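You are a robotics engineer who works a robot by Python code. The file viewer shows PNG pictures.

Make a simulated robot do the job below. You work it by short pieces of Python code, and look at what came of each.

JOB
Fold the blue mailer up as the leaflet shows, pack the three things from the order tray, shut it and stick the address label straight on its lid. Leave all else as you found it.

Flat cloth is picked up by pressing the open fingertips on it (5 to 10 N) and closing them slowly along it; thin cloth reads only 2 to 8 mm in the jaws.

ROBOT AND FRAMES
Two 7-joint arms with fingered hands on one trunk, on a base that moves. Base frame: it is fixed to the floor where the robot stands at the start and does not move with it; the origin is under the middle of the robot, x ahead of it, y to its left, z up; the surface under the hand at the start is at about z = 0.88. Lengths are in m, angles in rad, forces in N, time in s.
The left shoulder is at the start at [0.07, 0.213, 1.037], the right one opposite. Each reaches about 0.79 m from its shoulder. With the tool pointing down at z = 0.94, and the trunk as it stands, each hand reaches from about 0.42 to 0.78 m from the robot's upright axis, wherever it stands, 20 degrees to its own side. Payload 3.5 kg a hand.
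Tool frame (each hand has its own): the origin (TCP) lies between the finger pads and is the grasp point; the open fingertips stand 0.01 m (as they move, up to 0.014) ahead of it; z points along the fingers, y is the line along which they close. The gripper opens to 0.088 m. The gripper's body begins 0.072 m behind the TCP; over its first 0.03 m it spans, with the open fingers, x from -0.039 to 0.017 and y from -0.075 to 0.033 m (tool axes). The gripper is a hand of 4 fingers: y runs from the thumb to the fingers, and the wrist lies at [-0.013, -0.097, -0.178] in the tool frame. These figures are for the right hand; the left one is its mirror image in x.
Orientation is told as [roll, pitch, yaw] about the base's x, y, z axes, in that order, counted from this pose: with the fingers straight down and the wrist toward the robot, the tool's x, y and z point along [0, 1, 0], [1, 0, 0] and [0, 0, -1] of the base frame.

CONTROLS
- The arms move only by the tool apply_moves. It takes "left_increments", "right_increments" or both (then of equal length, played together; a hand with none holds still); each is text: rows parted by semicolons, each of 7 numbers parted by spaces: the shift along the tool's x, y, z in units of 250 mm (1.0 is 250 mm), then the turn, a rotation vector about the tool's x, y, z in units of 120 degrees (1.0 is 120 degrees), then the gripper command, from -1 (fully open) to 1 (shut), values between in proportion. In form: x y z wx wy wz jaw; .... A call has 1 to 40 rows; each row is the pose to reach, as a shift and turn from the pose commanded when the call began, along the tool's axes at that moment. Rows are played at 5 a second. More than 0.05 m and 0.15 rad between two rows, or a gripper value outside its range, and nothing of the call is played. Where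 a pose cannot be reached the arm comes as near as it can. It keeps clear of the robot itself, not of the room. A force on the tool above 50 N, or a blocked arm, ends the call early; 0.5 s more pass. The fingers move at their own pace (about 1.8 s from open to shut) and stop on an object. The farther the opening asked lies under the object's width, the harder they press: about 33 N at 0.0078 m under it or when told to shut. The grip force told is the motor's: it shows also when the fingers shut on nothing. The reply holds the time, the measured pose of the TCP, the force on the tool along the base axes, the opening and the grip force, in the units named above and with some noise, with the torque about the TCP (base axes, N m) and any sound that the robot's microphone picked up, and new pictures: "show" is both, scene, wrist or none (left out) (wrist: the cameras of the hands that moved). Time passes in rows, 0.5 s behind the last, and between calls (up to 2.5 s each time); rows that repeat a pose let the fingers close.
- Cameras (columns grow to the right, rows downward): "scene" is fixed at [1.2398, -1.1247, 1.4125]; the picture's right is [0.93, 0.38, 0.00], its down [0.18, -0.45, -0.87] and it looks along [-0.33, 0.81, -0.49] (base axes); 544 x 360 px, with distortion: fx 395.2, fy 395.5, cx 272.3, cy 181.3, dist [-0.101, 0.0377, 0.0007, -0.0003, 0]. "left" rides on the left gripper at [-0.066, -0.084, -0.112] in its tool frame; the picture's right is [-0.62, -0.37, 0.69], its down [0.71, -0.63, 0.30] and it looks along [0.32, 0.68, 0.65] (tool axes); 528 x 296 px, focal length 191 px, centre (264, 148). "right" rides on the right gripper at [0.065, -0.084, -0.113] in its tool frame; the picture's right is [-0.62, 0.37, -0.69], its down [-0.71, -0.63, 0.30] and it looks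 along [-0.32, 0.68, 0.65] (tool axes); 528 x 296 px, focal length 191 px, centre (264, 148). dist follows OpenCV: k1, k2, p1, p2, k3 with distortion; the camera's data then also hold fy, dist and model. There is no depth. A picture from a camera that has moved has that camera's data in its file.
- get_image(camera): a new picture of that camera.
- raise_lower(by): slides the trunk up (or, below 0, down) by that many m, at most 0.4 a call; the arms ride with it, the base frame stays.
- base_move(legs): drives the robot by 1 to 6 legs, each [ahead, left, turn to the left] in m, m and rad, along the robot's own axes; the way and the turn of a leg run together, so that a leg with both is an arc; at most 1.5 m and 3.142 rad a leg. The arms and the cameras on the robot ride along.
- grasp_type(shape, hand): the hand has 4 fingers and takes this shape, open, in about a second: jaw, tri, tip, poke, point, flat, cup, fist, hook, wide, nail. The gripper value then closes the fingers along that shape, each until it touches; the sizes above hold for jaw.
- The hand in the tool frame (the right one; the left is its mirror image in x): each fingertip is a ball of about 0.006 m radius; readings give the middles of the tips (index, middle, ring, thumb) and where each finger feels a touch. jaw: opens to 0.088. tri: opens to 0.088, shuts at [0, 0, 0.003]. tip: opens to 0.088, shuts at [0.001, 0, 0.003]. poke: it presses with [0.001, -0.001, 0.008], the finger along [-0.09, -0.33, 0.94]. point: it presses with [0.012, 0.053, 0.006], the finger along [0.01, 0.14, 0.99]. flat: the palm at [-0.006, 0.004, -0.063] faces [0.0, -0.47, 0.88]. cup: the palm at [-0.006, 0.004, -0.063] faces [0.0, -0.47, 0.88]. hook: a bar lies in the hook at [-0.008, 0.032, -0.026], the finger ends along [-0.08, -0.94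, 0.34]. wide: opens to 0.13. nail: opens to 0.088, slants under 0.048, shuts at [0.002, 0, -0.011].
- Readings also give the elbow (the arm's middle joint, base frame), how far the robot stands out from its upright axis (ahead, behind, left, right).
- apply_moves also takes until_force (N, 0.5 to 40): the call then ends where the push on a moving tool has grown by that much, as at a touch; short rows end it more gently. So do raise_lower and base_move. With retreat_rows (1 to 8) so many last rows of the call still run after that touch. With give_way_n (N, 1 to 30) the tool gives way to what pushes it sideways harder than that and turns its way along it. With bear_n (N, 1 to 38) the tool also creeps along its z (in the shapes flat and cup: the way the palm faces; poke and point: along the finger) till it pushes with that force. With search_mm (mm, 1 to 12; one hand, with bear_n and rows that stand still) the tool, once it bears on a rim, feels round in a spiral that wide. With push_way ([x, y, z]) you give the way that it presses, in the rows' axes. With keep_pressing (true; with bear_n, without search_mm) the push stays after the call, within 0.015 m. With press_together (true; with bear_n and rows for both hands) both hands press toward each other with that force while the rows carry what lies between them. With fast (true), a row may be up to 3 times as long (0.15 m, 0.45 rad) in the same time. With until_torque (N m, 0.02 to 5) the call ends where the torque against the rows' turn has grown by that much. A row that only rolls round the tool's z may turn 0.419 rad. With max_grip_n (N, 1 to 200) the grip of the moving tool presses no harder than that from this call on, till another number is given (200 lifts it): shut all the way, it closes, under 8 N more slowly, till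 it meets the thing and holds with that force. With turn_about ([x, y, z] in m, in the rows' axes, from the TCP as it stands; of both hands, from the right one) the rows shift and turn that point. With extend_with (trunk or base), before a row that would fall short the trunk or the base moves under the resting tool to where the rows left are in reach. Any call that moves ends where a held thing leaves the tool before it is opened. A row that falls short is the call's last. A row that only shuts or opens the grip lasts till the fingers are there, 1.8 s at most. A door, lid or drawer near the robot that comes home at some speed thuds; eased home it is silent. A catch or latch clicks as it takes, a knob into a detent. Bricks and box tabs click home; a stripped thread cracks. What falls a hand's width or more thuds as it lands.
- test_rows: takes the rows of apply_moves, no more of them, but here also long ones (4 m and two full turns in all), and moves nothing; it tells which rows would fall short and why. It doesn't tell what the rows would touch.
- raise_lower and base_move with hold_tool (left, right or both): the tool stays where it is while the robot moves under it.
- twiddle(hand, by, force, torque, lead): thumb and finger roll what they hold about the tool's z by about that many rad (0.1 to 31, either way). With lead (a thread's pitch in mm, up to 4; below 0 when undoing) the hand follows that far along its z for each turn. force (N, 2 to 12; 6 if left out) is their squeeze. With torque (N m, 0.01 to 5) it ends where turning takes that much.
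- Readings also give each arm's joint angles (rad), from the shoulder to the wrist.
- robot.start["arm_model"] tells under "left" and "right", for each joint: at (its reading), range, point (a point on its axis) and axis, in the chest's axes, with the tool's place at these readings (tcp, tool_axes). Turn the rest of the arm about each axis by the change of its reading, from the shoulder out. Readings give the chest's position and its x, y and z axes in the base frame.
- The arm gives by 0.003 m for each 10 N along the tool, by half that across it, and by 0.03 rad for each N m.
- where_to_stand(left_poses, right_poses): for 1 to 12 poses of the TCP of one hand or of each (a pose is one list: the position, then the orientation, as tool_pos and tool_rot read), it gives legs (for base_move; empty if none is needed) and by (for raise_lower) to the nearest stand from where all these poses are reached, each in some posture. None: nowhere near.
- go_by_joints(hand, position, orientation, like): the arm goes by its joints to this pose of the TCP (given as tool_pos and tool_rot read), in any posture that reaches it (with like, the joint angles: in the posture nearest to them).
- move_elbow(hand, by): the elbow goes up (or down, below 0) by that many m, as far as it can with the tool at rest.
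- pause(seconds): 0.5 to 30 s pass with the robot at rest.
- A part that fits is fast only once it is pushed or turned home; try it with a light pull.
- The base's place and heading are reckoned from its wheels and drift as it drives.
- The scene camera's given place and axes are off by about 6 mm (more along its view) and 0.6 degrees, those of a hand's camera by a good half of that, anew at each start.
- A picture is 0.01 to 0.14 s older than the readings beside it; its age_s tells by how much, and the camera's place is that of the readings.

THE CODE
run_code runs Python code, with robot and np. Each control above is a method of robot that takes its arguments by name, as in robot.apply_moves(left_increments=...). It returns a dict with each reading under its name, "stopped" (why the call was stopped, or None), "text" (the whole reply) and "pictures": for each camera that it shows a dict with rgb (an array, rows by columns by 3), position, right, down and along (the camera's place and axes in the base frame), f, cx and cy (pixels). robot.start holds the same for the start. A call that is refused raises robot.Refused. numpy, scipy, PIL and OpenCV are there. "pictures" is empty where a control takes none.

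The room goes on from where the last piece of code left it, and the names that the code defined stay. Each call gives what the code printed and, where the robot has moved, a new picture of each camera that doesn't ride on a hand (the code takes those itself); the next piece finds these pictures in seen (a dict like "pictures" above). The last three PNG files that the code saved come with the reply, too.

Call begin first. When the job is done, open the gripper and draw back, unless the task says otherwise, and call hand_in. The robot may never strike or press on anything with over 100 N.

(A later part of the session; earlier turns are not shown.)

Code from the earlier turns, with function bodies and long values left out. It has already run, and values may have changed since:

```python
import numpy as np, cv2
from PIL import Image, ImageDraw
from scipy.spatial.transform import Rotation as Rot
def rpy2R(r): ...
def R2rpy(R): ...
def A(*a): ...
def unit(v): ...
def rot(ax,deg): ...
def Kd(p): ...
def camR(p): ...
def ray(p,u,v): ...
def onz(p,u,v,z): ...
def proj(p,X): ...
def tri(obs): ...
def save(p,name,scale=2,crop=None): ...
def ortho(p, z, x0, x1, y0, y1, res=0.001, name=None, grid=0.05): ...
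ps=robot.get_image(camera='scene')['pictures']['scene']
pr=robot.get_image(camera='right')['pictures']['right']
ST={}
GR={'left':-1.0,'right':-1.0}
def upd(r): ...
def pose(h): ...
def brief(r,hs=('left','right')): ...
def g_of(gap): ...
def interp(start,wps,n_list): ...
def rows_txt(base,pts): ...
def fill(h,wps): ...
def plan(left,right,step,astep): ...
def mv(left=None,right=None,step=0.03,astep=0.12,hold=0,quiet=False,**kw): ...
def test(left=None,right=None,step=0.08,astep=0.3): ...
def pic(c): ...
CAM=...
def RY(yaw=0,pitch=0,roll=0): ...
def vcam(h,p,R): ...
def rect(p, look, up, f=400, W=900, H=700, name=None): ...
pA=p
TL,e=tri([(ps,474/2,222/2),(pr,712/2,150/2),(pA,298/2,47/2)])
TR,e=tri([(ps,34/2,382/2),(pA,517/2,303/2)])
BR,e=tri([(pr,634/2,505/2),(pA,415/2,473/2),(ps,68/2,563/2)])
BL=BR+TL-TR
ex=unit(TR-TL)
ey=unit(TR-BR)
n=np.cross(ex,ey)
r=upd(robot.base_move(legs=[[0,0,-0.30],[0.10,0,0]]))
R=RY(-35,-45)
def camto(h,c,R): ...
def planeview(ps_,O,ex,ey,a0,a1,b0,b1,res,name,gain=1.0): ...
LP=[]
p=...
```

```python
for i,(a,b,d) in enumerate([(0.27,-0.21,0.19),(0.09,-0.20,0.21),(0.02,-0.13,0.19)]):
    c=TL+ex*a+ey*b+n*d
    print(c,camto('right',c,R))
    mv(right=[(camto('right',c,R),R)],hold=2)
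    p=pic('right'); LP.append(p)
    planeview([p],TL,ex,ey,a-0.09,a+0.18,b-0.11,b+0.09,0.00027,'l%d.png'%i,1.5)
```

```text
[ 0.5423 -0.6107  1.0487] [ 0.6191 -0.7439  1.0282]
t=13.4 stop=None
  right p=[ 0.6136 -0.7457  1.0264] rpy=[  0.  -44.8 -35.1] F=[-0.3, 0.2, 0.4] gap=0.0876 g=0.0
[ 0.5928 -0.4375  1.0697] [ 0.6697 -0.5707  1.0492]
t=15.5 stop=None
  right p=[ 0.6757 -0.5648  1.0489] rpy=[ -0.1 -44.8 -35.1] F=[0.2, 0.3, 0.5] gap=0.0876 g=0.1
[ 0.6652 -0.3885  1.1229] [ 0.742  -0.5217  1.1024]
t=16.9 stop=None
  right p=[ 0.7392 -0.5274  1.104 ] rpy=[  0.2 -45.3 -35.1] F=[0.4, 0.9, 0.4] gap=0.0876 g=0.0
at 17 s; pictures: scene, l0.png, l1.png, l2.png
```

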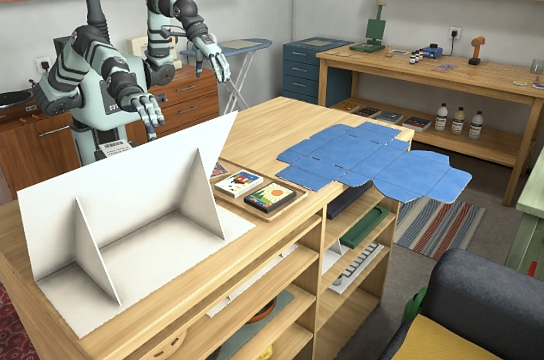

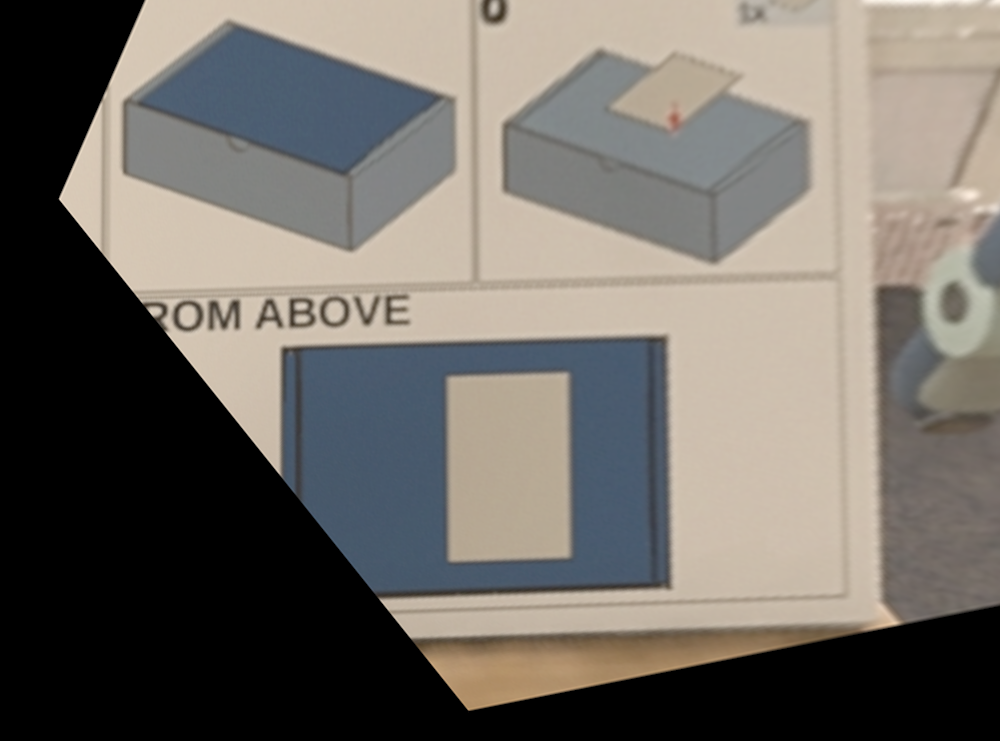

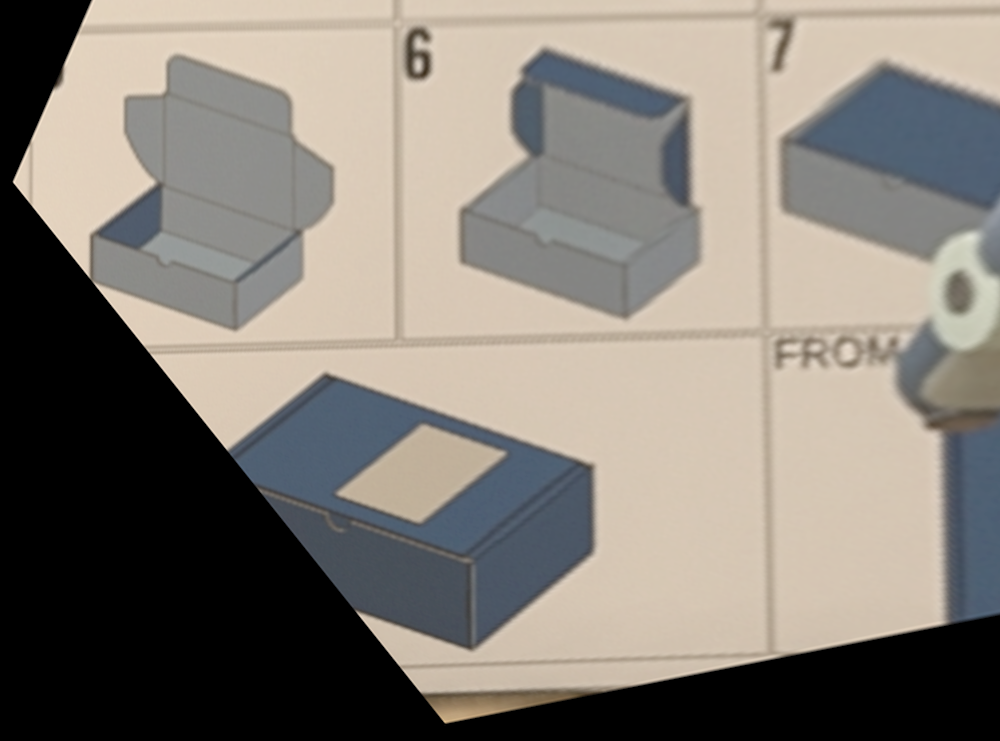

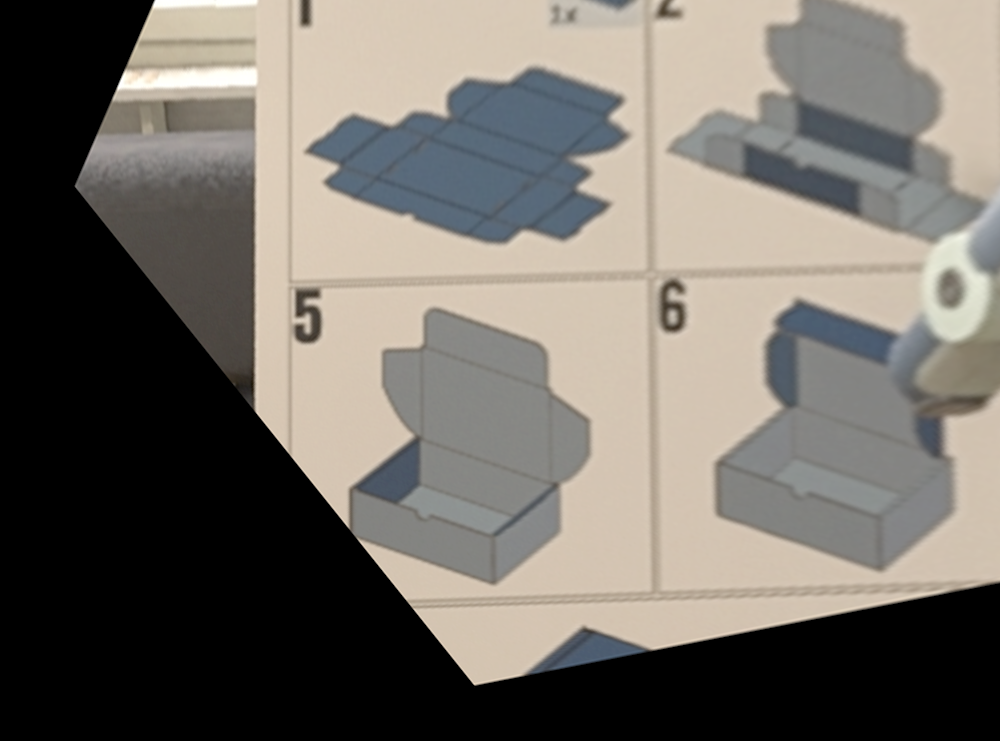

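```python
mv(right=[(A(0.50,-0.38,1.15),RY(-17,0))])
src3='''
TH=np.radians(-17.2)
RT=Rot.from_euler('z',TH).as_matrix()   # table -> base
def pose(h): return RT.T@np.array(ST[h+'_tool_pos'],float), RT.T@rpy2R(ST[h+'_tool_rot'])
def force(h): return RT.T@np.array(ST[h+'_contact_force'],float)
def tips(h):
    p,R=pose(h); return p+np.array(ST[h+'_fingertips'])@R.T
def toT(p):
    q=dict(p)
    for k in('position','right','down','along'): q[k]=RT.T@np.array(p[k],float)
    return q
def pic(c): return toT(robot.get_image(camera=c)['pictures'][c])
def rob():
    x,y,hd=ST['robot x, y, heading']; q=RT.T@A(x,y,0); return A(q[0],q[1],np.degrees(hd-TH))
def brief(r,hs=('left','right')):
    s='t=%.1f stop=%s'%(r['clock'],r['stopped'])
    for h in hs:
        p,R=pose(h)
        s+='\\n  %s p=%s rpy=%s F=%s gap=%.4f g=%.1f'%(h,p,np.round(np.degrees(R2rpy(R)),1),force(h).round(1),r[h+'_finger_gap'],r[h+'_gripper_force'])
    for l in r['text'].split('\\n'):
        k=l.split(':')[0]
        if k not in r or 'touch' in k or 'sound' in k or 'hear' in k: s+='\\n  | '+l
    print(s)
def toB(p,R): return [*(RT@np.array(p)),*R2rpy(RT@R)]
def shape(h,s):
    r=upd(robot.grasp_type(shape=s,hand=h)); GR[h]=-1.0; return r
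'''
open('/workdir/h3.py','w').write(src3); exec(src3)
print(rob())
r=upd(robot.base_move(legs=[[0.0,0.32,0]])); brief(r); print(rob(),r['stands out'])
p=pic('left'); save(p,'a.png'); q=pic('right'); save(q,'b.png')
```

```text
t=20.8 stop=None
  right p=[ 0.5014 -0.3763  1.1481] rpy=[ -0.1  -0.1 -17. ] F=[-1.0, -0.1, -0.2] gap=0.0876 g=0.0
[ 0.094  -0.0002  0.1259]
t=23.1 stop=None
  left p=[0.6572 0.3634 1.1157] rpy=[0.2 0.1 0.1] F=[ 0.6 -0.1  0.4] gap=0.0875 g=0.0
  right p=[0.5889 0.103  1.1483] rpy=[ 0.  -0.2  0.5] F=[ 0.3 -0.   0.5] gap=0.0876 g=0.1
[0.0972 0.3176 0.1259] [0.624, 0.265, 0.269, 0.415]
at 23 s; pictures: scene, a.png, b.png
```

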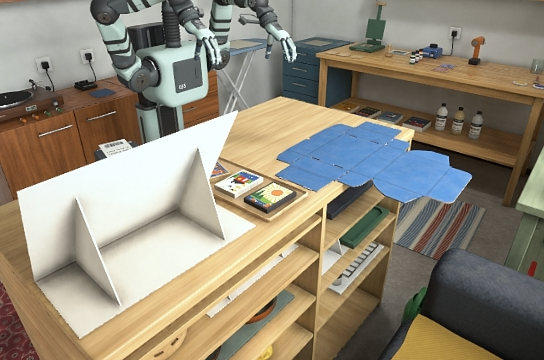

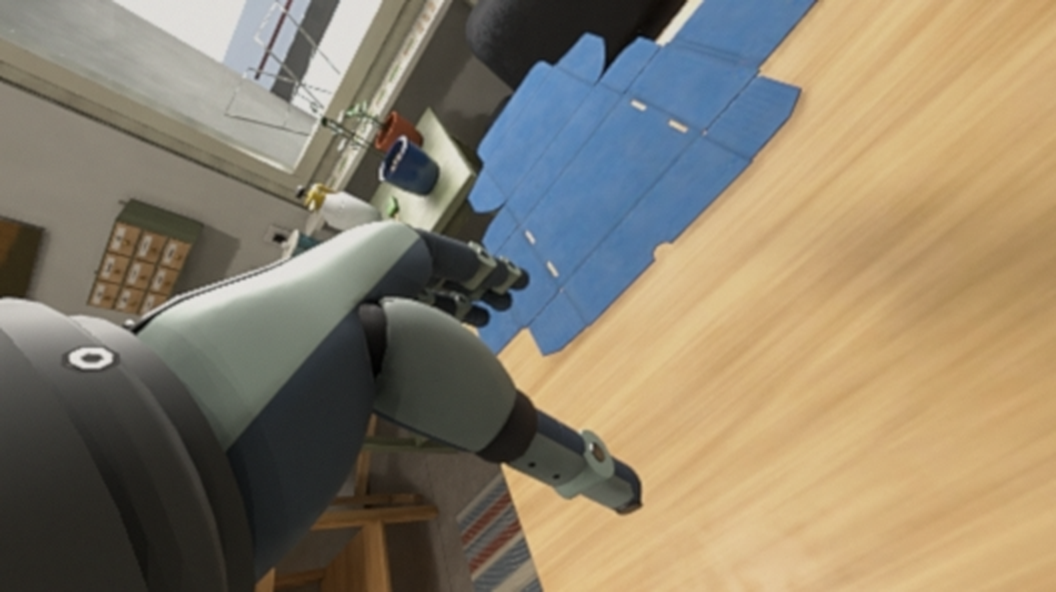

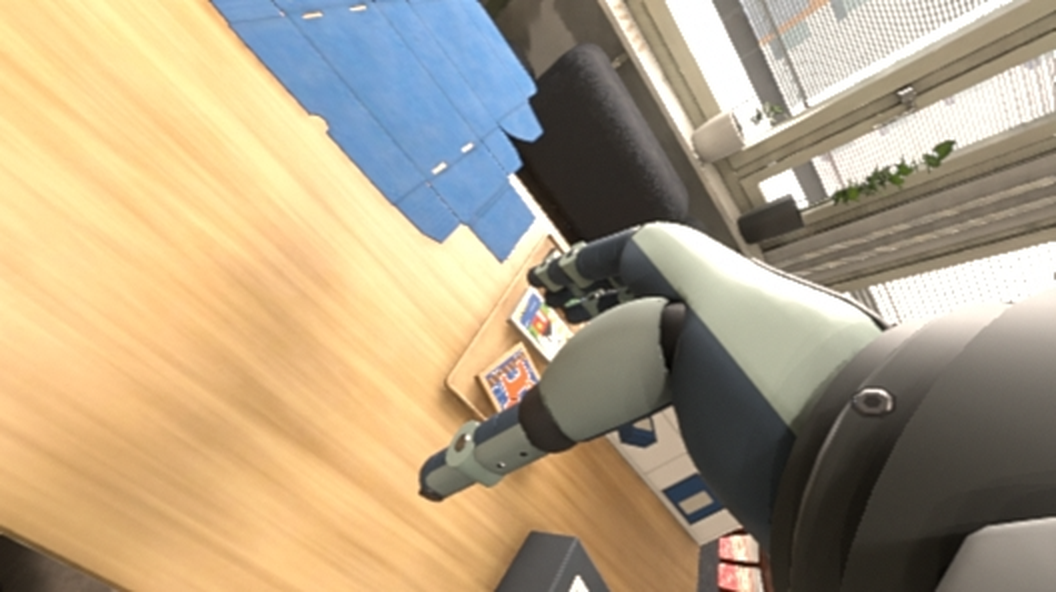

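```python
w=dict(left=[(A(0.86,0.50,1.10),RY(0,-10))],right=[(A(0.86,0.13,1.10),RY(0,-10))])
test(**w)
mv(**w,hold=2)
pl=pic('left'); pr=pic('right')
ortho(pl,0.882,0.80,1.40,0.0,0.66,0.0007,'a.png',0.05)
ortho(pr,0.882,0.80,1.40,0.0,0.66,0.0007,'b.png',0.05)
save(pl,'c.png')
```

```text
left hand would fall short: row 4 (row 4: the arm is stretched; short by 0.024 m and 0.017 rad; the last pose is in reach with the trunk moved by 0.05 m; with extend_with the robot looks for a place from which the rows are in reach)
right hand would fall short: row 4 (row 4: the arm is stretched; short by 0.02 m and 0.017 rad; the last pose is in reach with the trunk moved by 0.05 m; with extend_with the robot looks for a place from which the rows are in reach)
left fingertips at the last pose, as now bent (base frame): [[1.014, 0.208, 1.107], [1.019, 0.221, 1.106], [1.023, 0.235, 1.109], [0.922, 0.242, 1.091]]
right fingertips at the last pose, as now bent (base frame): [[0.909, -0.138, 1.107], [0.906, -0.151, 1.106], [0.901, -0.165, 1.109], [0.814, -0.114, 1.091]]
t=25.9 stop=None
  left p=[0.8422 0.4879 1.1017] rpy=[-0.1 -8.5  0. ] F=[-0.6  0.8  0.2] gap=0.0875 g=0.0
  right p=[0.8378 0.1316 1.1041] rpy=[ 0.1 -9.1 -0. ] F=[-0.3  0.2  0.3] gap=0.0876 g=0.1
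at 26 s; pictures: scene, a.png, b.png, c.png
```

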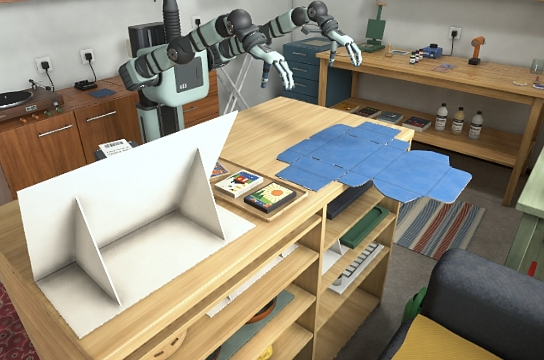

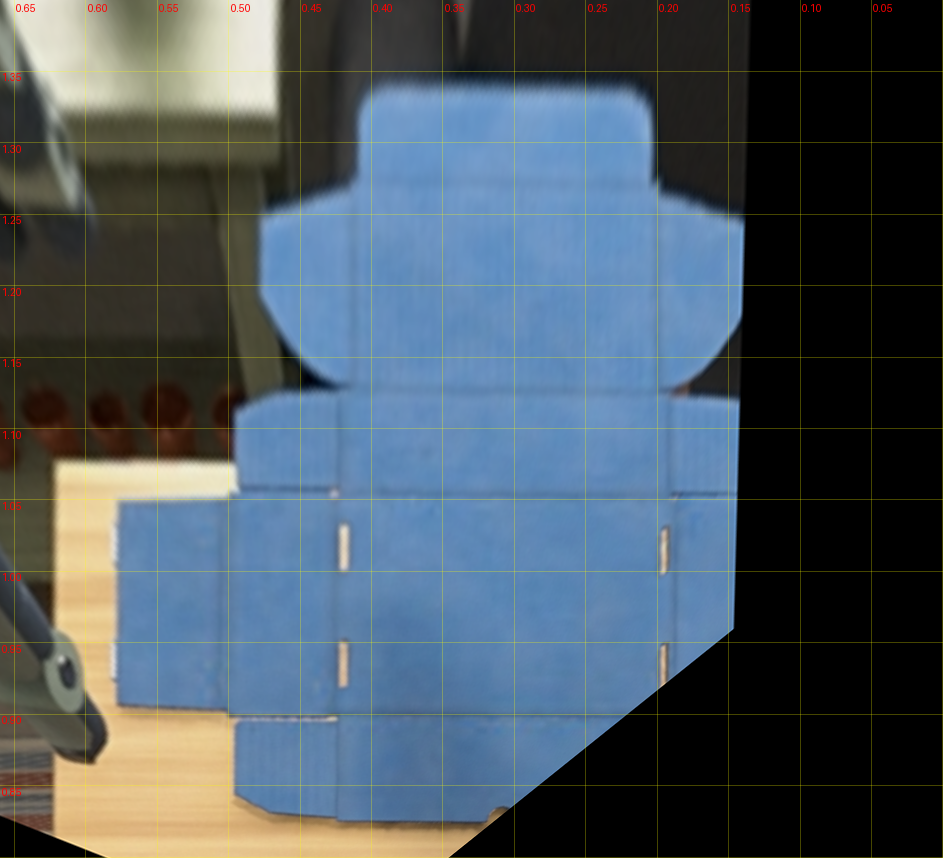

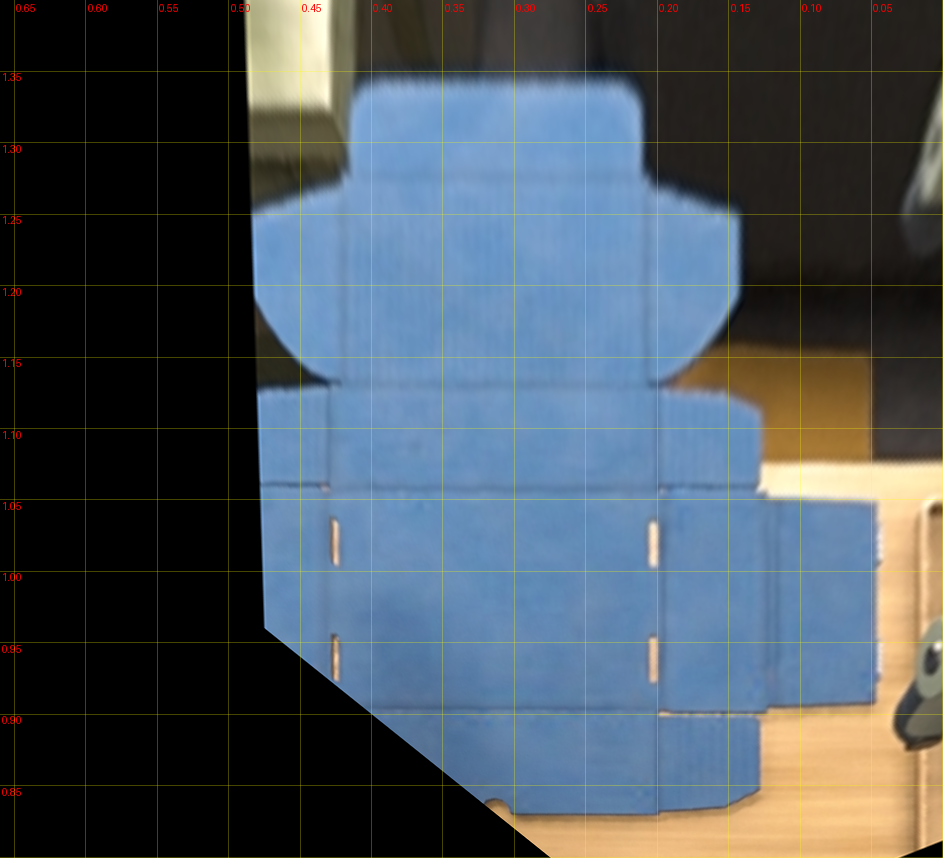

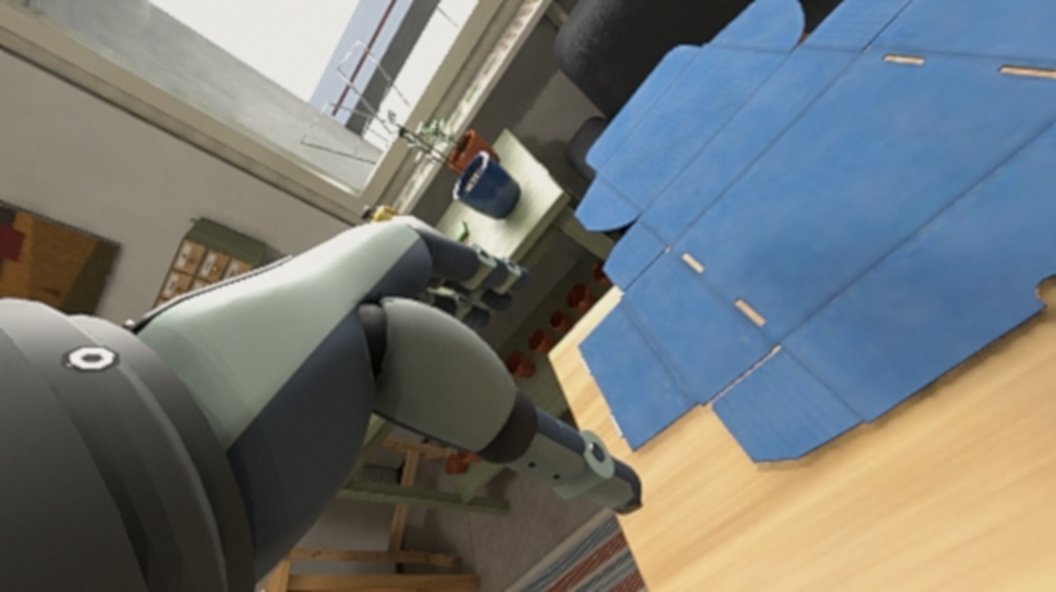

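```python
def reach(left=None,right=None,step=0.08,astep=0.3,show=True):
    P=plan(left,right,step,astep)
    r=robot.test_rows(**{h+'_increments':rows_txt(pose(h),P[h][:40]) for h in P})
    ok='every row is in reach' in r['text']
    if not ok and show: print('\n'.join(l for l in r['text'].split('\n') if 'fingertips at' not in l))
    return ok
def go(left=None,right=None,**kw):
    if not reach(left,right): raise Exception('not in reach')
    return mv(left,right,**kw)
go(left=[(A(0.55,0.50,1.08),RY(0,25))],right=[(A(0.58,0.13,1.08),RY(0,0))],hold=2)
pl=pic('left'); save(pl,'a.png'); print(pl['position'])
```

```text
t=30.0 stop=None
  left p=[0.5439 0.5021 1.0804] rpy=[ 0.2 24.6  0.2] F=[ 0.9  0.6 -0.3] gap=0.0875 g=0.0
  right p=[0.5762 0.1276 1.0808] rpy=[-0.4 -0.1 -0.1] F=[-1.  -0.2  0.2] gap=0.0876 g=0.1
[0.5151 0.436  1.2192]
at 30 s; pictures: scene, a.png
```

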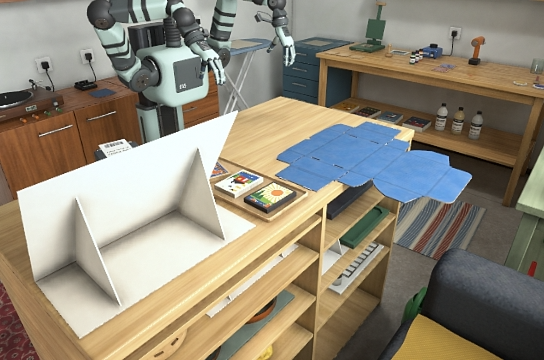

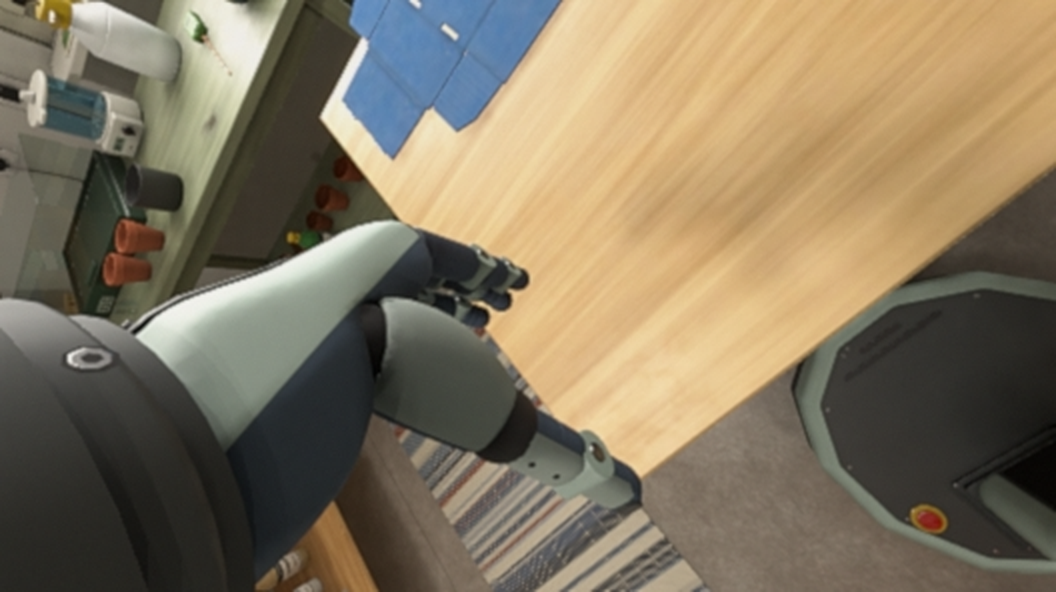

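```python
go(left=[(A(0.43,0.62,1.05),RY(0,15))],hold=2)
pl=pic('left'); save(pl,'a.png'); print(pl['position'])
```

```text
left hand would fall short: row 3 (row 3: joint 1, 5 at its end (1 is at the shoulder); short by 0.053 m and 0.052 rad; another posture of the arm reaches the last pose; with extend_with the robot looks for a place from which the rows are in reach)
Traceback (most recent call last):
  File "code12", line 2, in <module>
    go(left=[(A(0.43,0.62,1.05),RY(0,15))],hold=2)
    ~~^^^^^^^^^^^^^^^^^^^^^^^^^^^^^^^^^^^^^^^^^^^^
  File "code11", line 9, in go
    if not reach(left,right): raise Exception('not in reach')
                              ^^^^^^^^^^^^^^^^^^^^^^^^^^^^^^^
Exception: not in reach
at 30 s; pictures: scene
```

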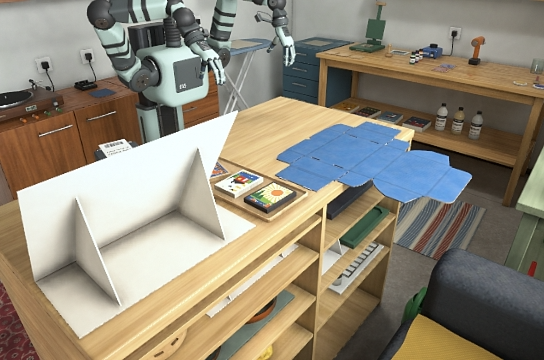

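```python
src4='''
from scipy.optimize import least_squares
AM=robot.start['arm_model']
def fk(h,q,pts=False):
    m=AM[h]; Rr=np.eye(3); t=np.zeros(3); P=[]
    for a0,pt,ax,qi in zip(m['at'],m['point'],m['axis'],q):
        pt=np.array(pt); P.append(Rr@pt+t)
        Rj=Rot.from_rotvec(unit(ax)*(qi-a0)).as_matrix()
        t=Rr@(pt-Rj@pt)+t; Rr=Rr@Rj
    p=Rr@np.array(m['tcp'])+t; R=Rr@np.array(m['tool_axes']).T
    return (p,R,P) if pts else (p,R)
def chest():
    return RT.T@np.array(ST['chest position']), RT.T@np.array(ST['chest axes']).T
def ik(h,p,R,q0=None,ch=None,margin=0.03):
    c,C=chest() if ch is None else (np.array(ch),np.eye(3))
    pc=C.T@(np.array(p)-c); Rc=C.T@R; rg=np.array(AM[h]['range'])
    lo,hi=rg[:,0]+margin,rg[:,1]-margin
    q0=np.clip(np.array(ST[h+'_joint angles'] if q0 is None else q0),lo+1e-3,hi-1e-3)
    def f(q):
        a,B=fk(h,q); return np.r_[(a-pc),0.2*Rot.from_matrix(Rc.T@B).as_rotvec(),0.0005*(q-q0)]
    s=least_squares(f,q0,bounds=(lo,hi),max_nfev=60)
    return s.x,np.linalg.norm(s.fun[:6])
'''
open('/workdir/h4.py','w').write(src4); exec(src4)
c,C=chest()
for h in('left','right'):
    a,B=fk(h,ST[h+'_joint angles']); print(c+C@a,pose(h)[0],ST[h+'_joint angles'])
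for w in [(A(0.47,0.68,1.05),RY(20,0)),(A(0.47,0.70,1.05),RY(0,0)),(A(0.48,0.72,1.0),RY(-20,0)),(A(0.48,0.66,1.08),RY(0,0))]:
    print(reach(left=[w]),ik('left',*w))
```

```text
[0.5406 0.5025 1.0809] [0.5439 0.5021 1.0804] [2.965, 0.14, 0.297, 1.655, 0.531, -1.082, -0.251]
[0.5734 0.1272 1.0824] [0.5762 0.1276 1.0808] [2.826, 0.574, 0.902, 1.861, 1.14, -0.386, -0.372]
left hand would fall short: row 2, 3 (row 2: joint 1, 5 at its end (1 is at the shoulder); short by 0.012 m and 0.035 rad; the last pose is in reach with the trunk moved by 0.05 m; with extend_with the robot looks for a place from which the rows are in reach)
False (array([ 2.9371,  0.9173,  0.7281,  1.9721,  1.4361, -0.2656, -0.4533]), np.float64(0.06206598554475409))
left hand would fall short: row 2, 3 (row 2: joint 1, 5 at its end (1 is at the shoulder); short by 0.01 m and 0.017 rad; another posture of the arm reaches the last pose; with extend_with the robot looks for a place from which the rows are in reach)
False (array([ 2.9371,  1.1517,  0.821 ,  1.8686,  1.4361, -0.3116, -0.9702]), np.float64(0.05948856298437807))
left hand would fall short: row 4 (row 4: joint 1, 5 at its end (1 is at the shoulder); short by 0.06 m and 0.14 rad; another posture of the arm reaches the last pose; with extend_with the robot looks for a place from which the rows are in reach)
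False (array([ 2.9371,  1.3592,  0.7943,  1.8253,  1.4361, -0.3579, -1.4375]), np.float64(0.034931678698875576))
left hand would fall short: row 3 (row 3: joint 1, 5 at its end (1 is at the shoulder); short by 0.056 m and 0.14 rad; another posture of the arm reaches the last pose; with extend_with the robot looks for a place from which the rows are in reach)
False (array([ 2.9371,  1.074 ,  0.9165,  1.9145,  1.4361, -0.3582, -0.8342]), np.float64(0.04605194048059805))
at 30 s; pictures: scene
```

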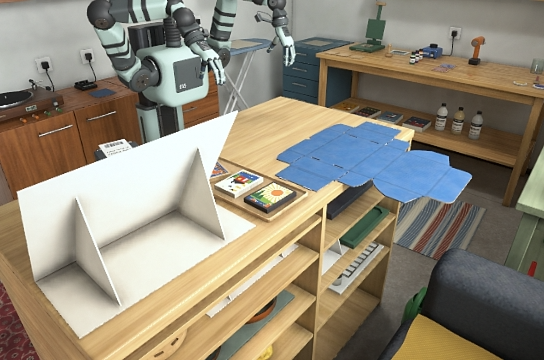

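```python
print(chest())
for x in (0.86,0.89,0.92):
  for pitch in (0,-15,-30):
    print(x,pitch,reach(left=[(A(x,0.39,0.892),RY(0,pitch))],right=[(A(x,0.23,0.892),RY(0,pitch))],show=False),ik('left',A(x,0.39,0.892),RY(0,pitch)))
```

```text
(array([0.0992, 0.3147, 1.0372]), array([[ 1.    , -0.0019,  0.0024],
       [ 0.0019,  1.    , -0.0003],
       [-0.0024,  0.0003,  1.    ]]))
0.86 0 False (array([ 1.7172, -0.2222, -0.1218,  0.1962,  0.0005, -0.8417,  0.2549]), np.float64(0.0141466048886656))
0.86 -15 True (array([ 1.9397, -0.1876,  0.2577,  0.723 ,  0.3282, -0.2741, -0.0682]), np.float64(3.748096701771906e-06))
0.86 -30 True (array([ 2.0151, -0.1605,  0.2879,  1.0376,  0.326 ,  0.2159, -0.0064]), np.float64(2.617612555962033e-06))
0.89 0 False (array([ 1.7025, -0.2126, -0.1271,  0.196 ,  0.0003, -0.7567,  0.2559]), np.float64(0.03632061502332677))
0.89 -15 False (array([ 1.6673, -0.2385, -0.2419,  0.1967,  0.0021, -0.5786,  0.3366]), np.float64(0.004615511008883296))
0.89 -30 True (array([ 1.879 , -0.184 ,  0.2537,  0.7514,  0.3019,  0.0737, -0.0569]), np.float64(3.192130918870572e-06))
0.92 0 False (array([ 1.688 , -0.2042, -0.1339,  0.1959,  0.0002, -0.6754,  0.2587]), np.float64(0.05906197465876886))
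0.92 -15 False (array([ 1.6506, -0.2275, -0.2538,  0.196 ,  0.0004, -0.4957,  0.345 ]), np.float64(0.028691792949482556))
0.92 -30 False (array([ 1.5868, -0.2645, -0.5228,  0.1967,  0.0055, -0.2852,  0.5783]), np.float64(0.003510489678016282))
at 30 s; pictures: scene
```

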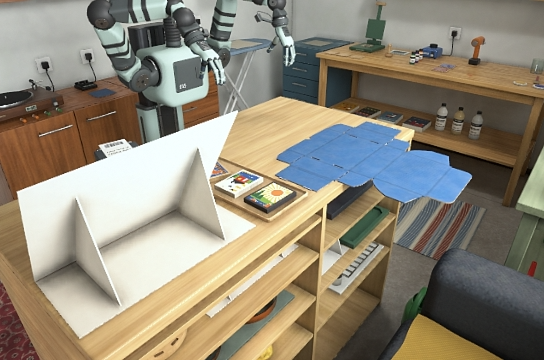

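```python
go(left=[(A(0.66,0.44,1.02),RY(-50,-25))],right=[(A(0.72,0.22,1.02),RY(0,0))],hold=1)
ims=[]
def snap(name=None,look=None,f=900,W=520,H=520,c='left'):
    p=pic(c); q=rect(p,look,A(0,0,1),f=f,W=W,H=H,name=name); return q['rgb']
for s,g in [('jaw',1),('nail',-1),('nail',0),('nail',1),('poke',-1),('point',-1)]:
    if ST['right_shape']!=s: shape('right',s)
    mv(right=[(None,None,g)],quiet=True,hold=2)
    print(s,g,ST['right_fingertips'],ST['right_finger_gap'])
    ims.append(snap(look=A(0.70,0.22,1.06),W=400,H=450,f=650))
Image.fromarray(np.vstack([np.hstack(ims[:3]),np.hstack(ims[3:])])).save('a.png')
save(pic('left'),'b.png')
```

```text
t=33.5 stop=None
  left p=[0.6572 0.4396 1.0185] rpy=[ -0.1 -25.4 -49.8] F=[ 0.4 -0.1 -0.5] gap=0.0875 g=0.0
  right p=[0.7204 0.2216 1.0185] rpy=[-0.1  0.2 -0. ] F=[ 0.3 -0.4 -0.2] gap=0.0876 g=0.1
jaw 1 [[0.0042, -0.0001, 0.0027], [-0.0082, -0.0001, 0.0023], [-0.0231, 0.003, 0.0004], [-0.0015, 0.0008, 0.0013]] 0.0
nail -1 [[-0.0001, 0.0467, 0.0031], [-0.0068, -0.0036, -0.0386], [-0.0212, -0.0061, -0.0463], [-0.0006, -0.0501, 0.0007]] 0.0832
nail 0 [[0.0007, 0.0285, -0.0113], [-0.0069, -0.0047, -0.0395], [-0.0212, -0.0056, -0.0463], [-0.0004, -0.0291, -0.0113]] 0.0431
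nail 1 [[0.0045, 0.0023, -0.0104], [-0.0069, -0.003, -0.0415], [-0.0204, -0.0059, -0.0487], [0.0021, -0.0048, -0.012]] 0.0003
poke -1 [[0.0028, 0.0008, 0.0025], [-0.0074, -0.0032, -0.0398], [-0.0214, -0.0068, -0.0462], [0.005, -0.0037, -0.0338]] 0.0003
point -1 [[0.012, 0.0528, 0.0001], [-0.0077, -0.0054, -0.0481], [-0.0206, -0.0081, -0.0526], [0.0147, 0.0265, -0.0226]] 0.0804
at 49 s; pictures: scene, a.png, b.png
```

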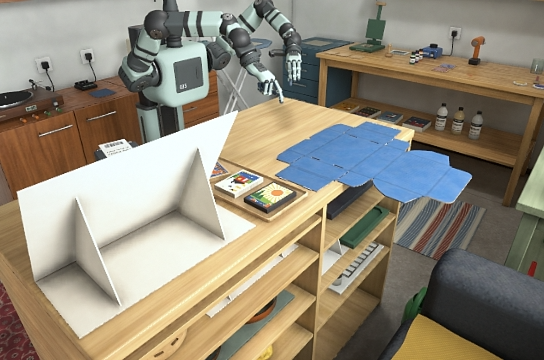

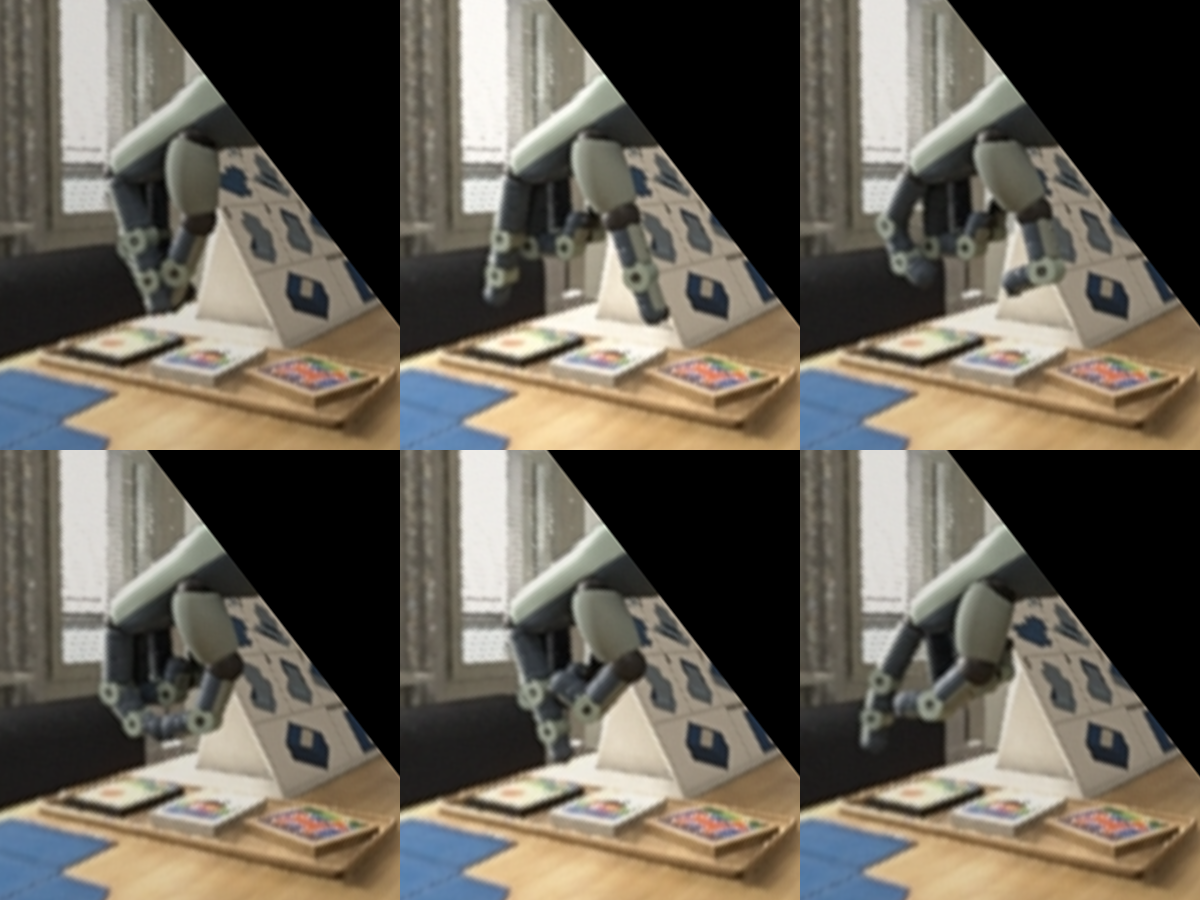

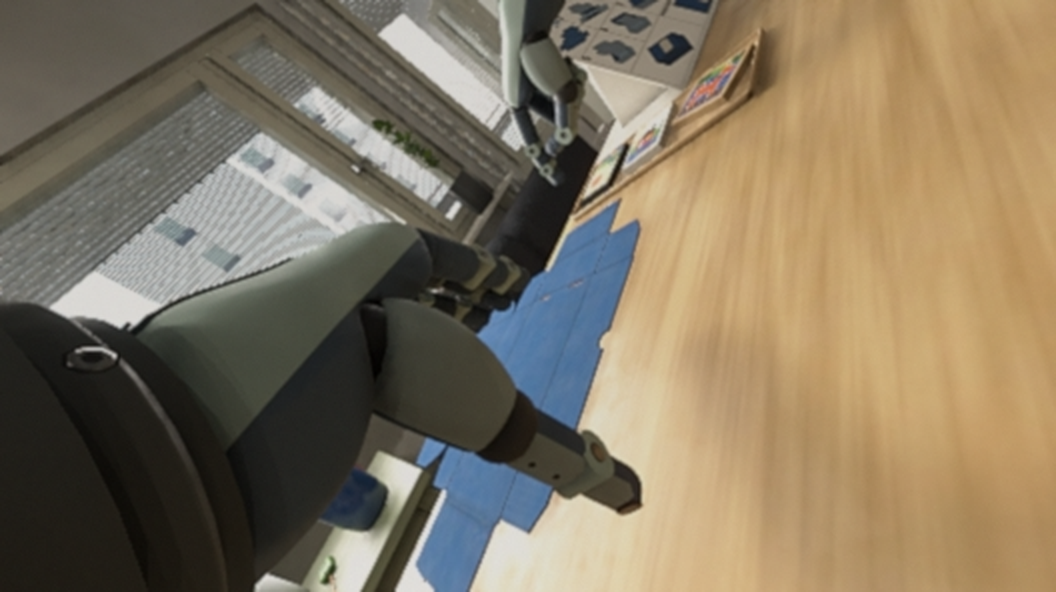

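```python
shape('right','poke'); shape('left','poke')
go(left=[(A(0.74,0.40,0.91),RY(0,-15))],right=[(A(0.74,0.22,0.91),RY(0,-15))])
def touch(h,d,dist,f=2.0,step=0.003,quiet=True,**kw):
    p,R=pose(h); r=mv(**{h:[(p+unit(d)*dist,R)]},step=step,until_force=f,quiet=quiet,**kw); return r
for h in('left','right'):
    r=touch(h,A(0,0,-1),0.035,2.0,0.002,quiet=False); print(tips(h)[0]); print(r['text'][:1500])
    p,R=pose(h); mv(**{h:[(p+A(0,0,0.02),R)]},quiet=True)
```

```text
t=54.9 stop=None
  left p=[0.7405 0.3991 0.9088] rpy=[  0.1 -14.7  -0.5] F=[-0.5 -0.1  0.4] gap=0.0000 g=0.0
  right p=[0.7396 0.2184 0.9097] rpy=[  0.2 -14.9   0.1] F=[-0.9 -0.5 -0.5] gap=0.0003 g=0.0
t=58.0 stop=stopped in row 13 (left hand): the force on the tool changed by as much as was asked; the commanded pose now lies on the row's line, as far along as the tool got
  left p=[0.7408 0.3978 0.8891] rpy=[ -0.1 -14.8  -0.5] F=[-0.4 -0.2  0.7] gap=0.0000 g=0.0
  | left_touch: [[-0.0041, 0.0013, 0.0076], -, -, -]
[0.7399 0.3957 0.8876]
clock: 58.0
left_tool_pos: [0.8253, 0.1609, 0.8891]
left_tool_rot: [-0.001, -0.258, -0.309]
left_contact_force: [-0.5, -0.1, 0.7]
left_moment: [-0.03, 0.02, 0.01]
left_finger_gap: 0.0
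left_gripper_force: 0.0
left_shape: poke
left_fingertips: [[-0.0021, -0.0012, 0.0012], [0.0084, -0.0024, -0.0397], [0.0207, -0.0059, -0.0457], [-0.0052, -0.003, -0.0344]]
left_touch: [[-0.0041, 0.0013, 0.0076], -, -, -]
left_joint angles: [2.302, 0.038, 0.534, 1.6, 0.522, 0.202, -0.033]
left_elbow: [0.5396, 0.3817, 1.2161]
right_tool_pos: [0.771, -0.0101, 0.9097]
right_tool_rot: [0.002, -0.258, -0.295]
right_contact_force: [-0.7, 0.1, 0.6]
right_moment: [0.0, 0.01, -0.02]
right_finger_gap: 0.0003
right_gripper_force: 0.1
right_shape: poke
right_fingertips: [[0.0027, -0.0029, 0.0022], [-0.0083, -0.0047, -0.04], [-0.021, -0.0056, -0.045], [0.0055, -0.0031, -0.0338]]
right_joint angles: [2.225, 0.25, 0.819, 1.597, 0.757, 0.264, -0.239]
right_elbow: [0.4073, -0.0717, 1.2005]
left joints allow a turn about the tool's z of: [2.094, -1.047]
trunk travel left (down, up): [-0.601, 0.239]
robot x, y, heading: [0.1868, 0.2748, -0.298]
stands out: [0.673, 0.265, 0.277, 0.338]
chest position: [0.1894, 0.2705, 1.0381]
chest axes: [[0.9558, -0.294, -0.0036], [0.294, 0.9558, 0.0003], [0.0033, -0.0013, 1.0]]
stopped in row 13 (left hand): the force on the tool changed by as much as was asked; the commanded pose now lies on the row's line, as far along as the tool got
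t=62.8 stop=stopped in row 15 (right hand): the force on the tool changed by as much as was asked; the commanded pose now lies on the row's line, as far along as the tool got
  right p=[0.7391 0.219  0.8882] rpy=[  0.1 -14.8   0.3] F=[ 0.3 -0.6  0.2] gap=0.0003 g=0.0
[0.7379 0.221  0.8858]
clock: 62.8
left_tool_pos: [0.8242, 0.1617, 0.9093]
left_tool_rot: [0.001, -0.256, -0.309]
left_contact_force: [0.2, 0.3, 0.8]
left_moment: [-0.01, 0.03, 0.03]
left_finger_gap: 0.0
left_gripper_force: 0.0
left_shape: poke
left_fingertips: [[-0.0017, 0.0006, 0.0027], [0.0084, -0.0024, -0.0397], [0.0207, -0.0059, -0.0457], [-0.0052, -0.003, -0.0344]]
left_joint angles: [2.349, 0.044, 0.545, 1.604, 0.534, 0.159, -0.035]
left_elbow: [0.5353, 0.3868, 1.2253]
right_tool_pos: [0.7708, -0.0093, 0.8882]
right_tool_rot: [0.002, -0.258, -0.295]
right_contact_force: [0.1, -0.7, 0.2]
right_moment: [-0.03, 0.0, -0.01]
right_finger_gap: 0.0003
right_gripper_force: 0.0
right_shape: poke
right_fingertips: [[0.002, -0.0017, 0.002], [-0.0083, -0.0047, -0.04], [-0.021, -0.0056, -0.045], [0.0055, -0.0031, -0.0338]]
right_joint angles: [2.187, 0.243, 0.798, 1.607, 0.73, 0.311, -0.229]
right_elbow: [0.4148, -0.0716, 1.1856]
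right joints allow a turn about the tool's z of: [0.873, -2.094]
trunk travel left (down, up): [-0.601, 0.239]
robot x, y, heading: [0.1868, 0.2748, -0.298]
stands out: [0.671, 0.265, 0.277, 0.336]
chest position: [0.1895, 0.2707, 1.038]
chest axes: [[0.9558, -0.2939, -0.0036], [0.2939, 0.9558, 0.0001], [0.0034, -0.0012, 1.0]]
stopped in row 15 (right hand): the force on the tool changed by as much as was asked; the commanded pose now lies on the row's line, as far along as the tool got
at 64 s; pictures: scene
```

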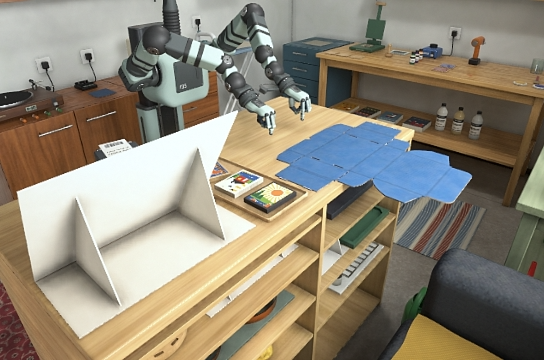

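```python
def brief(r,hs=('left','right')):
    st=r['stopped']; 
    if st: st=st.replace('the commanded pose now lies on the row\'s line, as far along as the tool got','').replace('the force on the tool changed by as much as was asked','FORCE')
    s='t=%.1f stop=%s'%(r['clock'],st)
    for h in hs:
        p,R=pose(h)
        s+='\n  %s p=%s rpy=%s F=%s gap=%.4f g=%.1f'%(h,p,np.round(np.degrees(R2rpy(R)),1),force(h).round(1),r[h+'_finger_gap'],r[h+'_gripper_force'])
    for l in r['text'].split('\n'):
        k=l.split(':')[0]
        if l.startswith('stopped in') or 'joints allow' in l: continue
        if k not in r or 'touch' in k or 'sound' in k or 'hear' in k: s+='\n  | '+l
    print(s)
go(left=[(A(0.865,0.39,0.91),RY(0,-20))],right=[(A(0.865,0.23,0.91),RY(0,-20))])
for h in('left','right'):
    r=touch(h,A(0,0,-1),0.03,2.0,0.002,quiet=False); print(tips(h)[0])
pl=pic('left'); save(pl,'a.png')
```

```text
t=66.2 stop=None
  left p=[0.8653 0.3901 0.9084] rpy=[  0.2 -20.1  -0. ] F=[-0.3  0.5 -0.3] gap=0.0000 g=0.2
  right p=[0.8658 0.2276 0.9067] rpy=[  0.2 -20.1  -0.1] F=[ 0.2 -0.4 -0.7] gap=0.0003 g=0.0
t=67.3 stop=stopped in row 3 (left hand): FORCE; 
  left p=[0.8656 0.3901 0.9057] rpy=[  0.1 -19.9   0. ] F=[-0.2 -0.2  0.4] gap=0.0000 g=0.1
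[0.8671 0.3884 0.9034]
t=70.1 stop=stopped in row 11 (right hand): FORCE; 
  right p=[0.8661 0.2276 0.8904] rpy=[  0.3 -20.1  -0. ] F=[-0.6  0.5  0.7] gap=0.0003 g=0.0
  | right_touch: [[0.0022, -0.0026, 0.0066], -, -, -]
[0.8662 0.2292 0.8873]
at 70 s; pictures: scene, a.png
```

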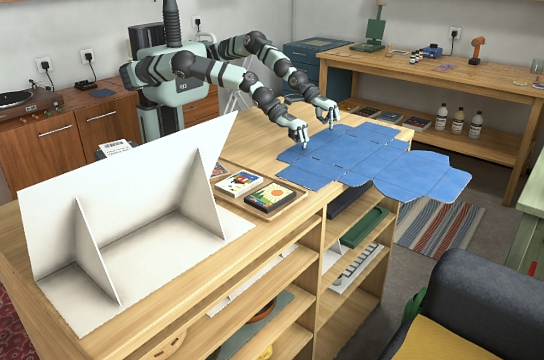

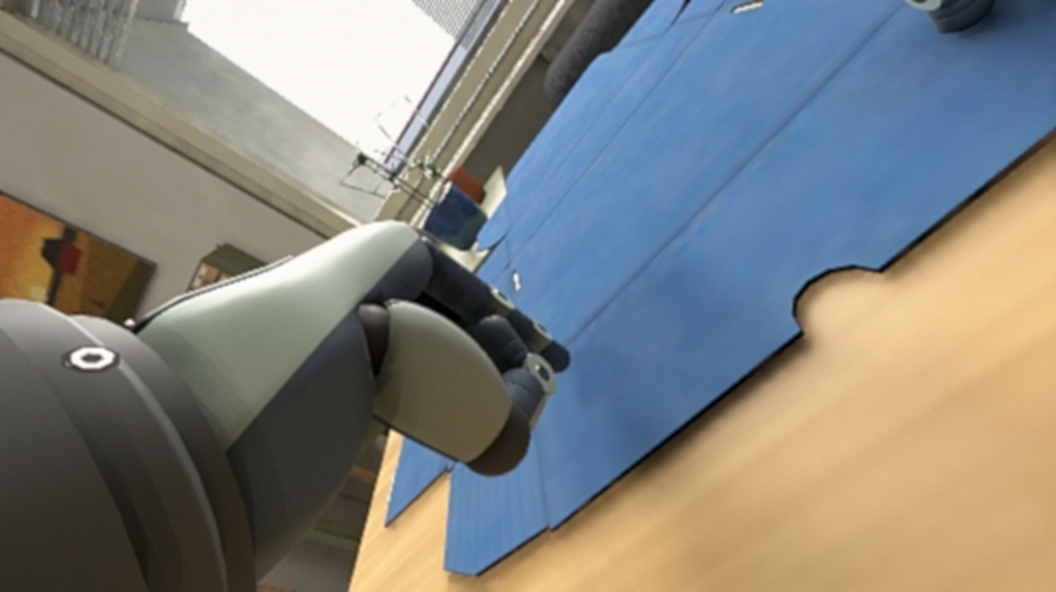

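```python
r=touch('left',A(0,0,-1),0.025,3.0,0.002,quiet=False)
d=A(-0.10,0.01,0)
pL,RL=pose('left'); pR,RR=pose('right')
r=go(left=[(pL,RL),(pL,RL),(pL,RL),(pL+d,RL)],right=[(pR,RR),(pR,RR),(pR,RR),(pR+d,RR)],step=0.01,bear_n=4,push_way=list(RL.T@A(0,0,-1)))
pl=pic('left'); save(pl,'a.png')
```

```text
t=72.9 stop=stopped in row 11 (left hand): FORCE; 
  left p=[0.866  0.3895 0.8913] rpy=[  0.1 -20.1  -0. ] F=[ 0.3 -0.5  0.4] gap=0.0000 g=0.0
  | right_touch: [[0.0042, 0.0015, 0.0097], -, -, -]
t=76.2 stop=None
  left p=[0.7661 0.4007 0.8865] rpy=[ -0.1 -20.1   0. ] F=[-0.7 -0.   3.2] gap=0.0000 g=0.1
  right p=[0.7649 0.2366 0.8886] rpy=[  0.3 -20.1   0. ] F=[ 1.2 -0.8 -0.3] gap=0.0003 g=0.0
  | left_touch: [[-0.0038, 0.0006, 0.0068], -, -, -]
at 76 s; pictures: scene, a.png
```

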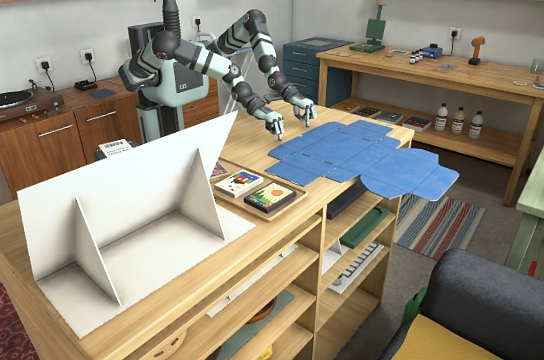

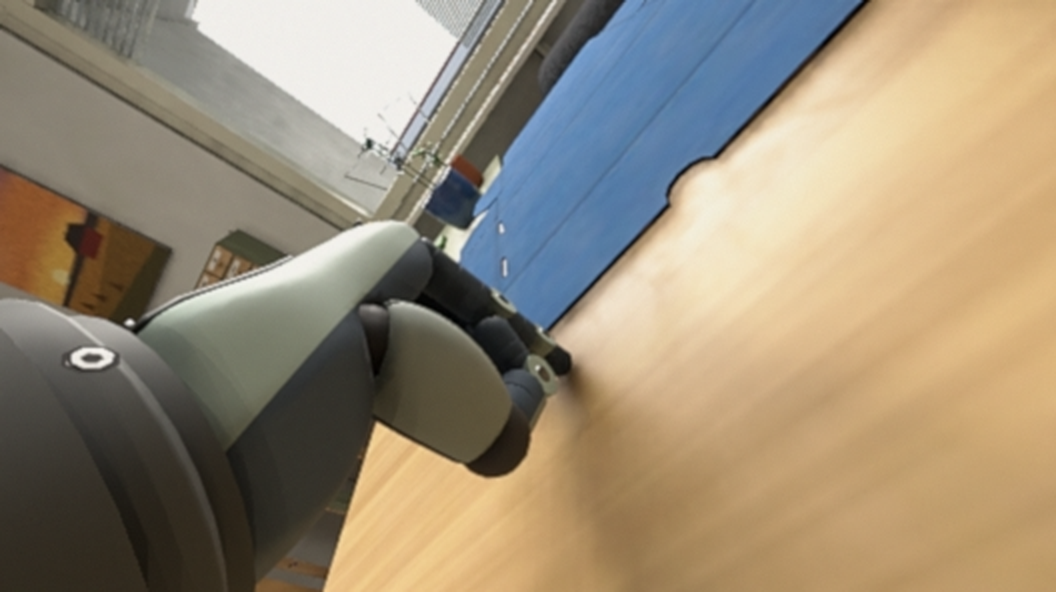

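```python
go(left=[(A(0.766,0.40,0.93),RL),(A(0.78,0.48,1.06),RY(0,0))],right=[(A(0.765,0.236,0.93),RR),(A(0.78,0.14,1.06),RY(0,0))],hold=2)
pl=pic('left'); pr=pic('right')
def both(z=0.883,x0=0.55,x1=1.35,y0=0.0,y1=0.66,res=0.001,name='a.png',grid=0.05):
    global pl,pr
    pl=pic('left'); pr=pic('right')
    a=ortho(pl,z,x0,x1,y0,y1,res,None,grid); b=ortho(pr,z,x0,x1,y0,y1,res,None,grid)
    Image.fromarray(np.hstack([np.array(a),np.array(b)])).save(name)
both(x0=0.7)
```

```text
t=78.5 stop=None
  left p=[0.7778 0.4775 1.0612] rpy=[0.1 0.3 0.1] F=[-0.2 -0.5  0.3] gap=0.0000 g=0.0
  right p=[0.7802 0.1414 1.0602] rpy=[ 0.1  0.1 -0.1] F=[-0.4  1.1 -0.4] gap=0.0003 g=0.0
at 78 s; pictures: scene, a.png
```

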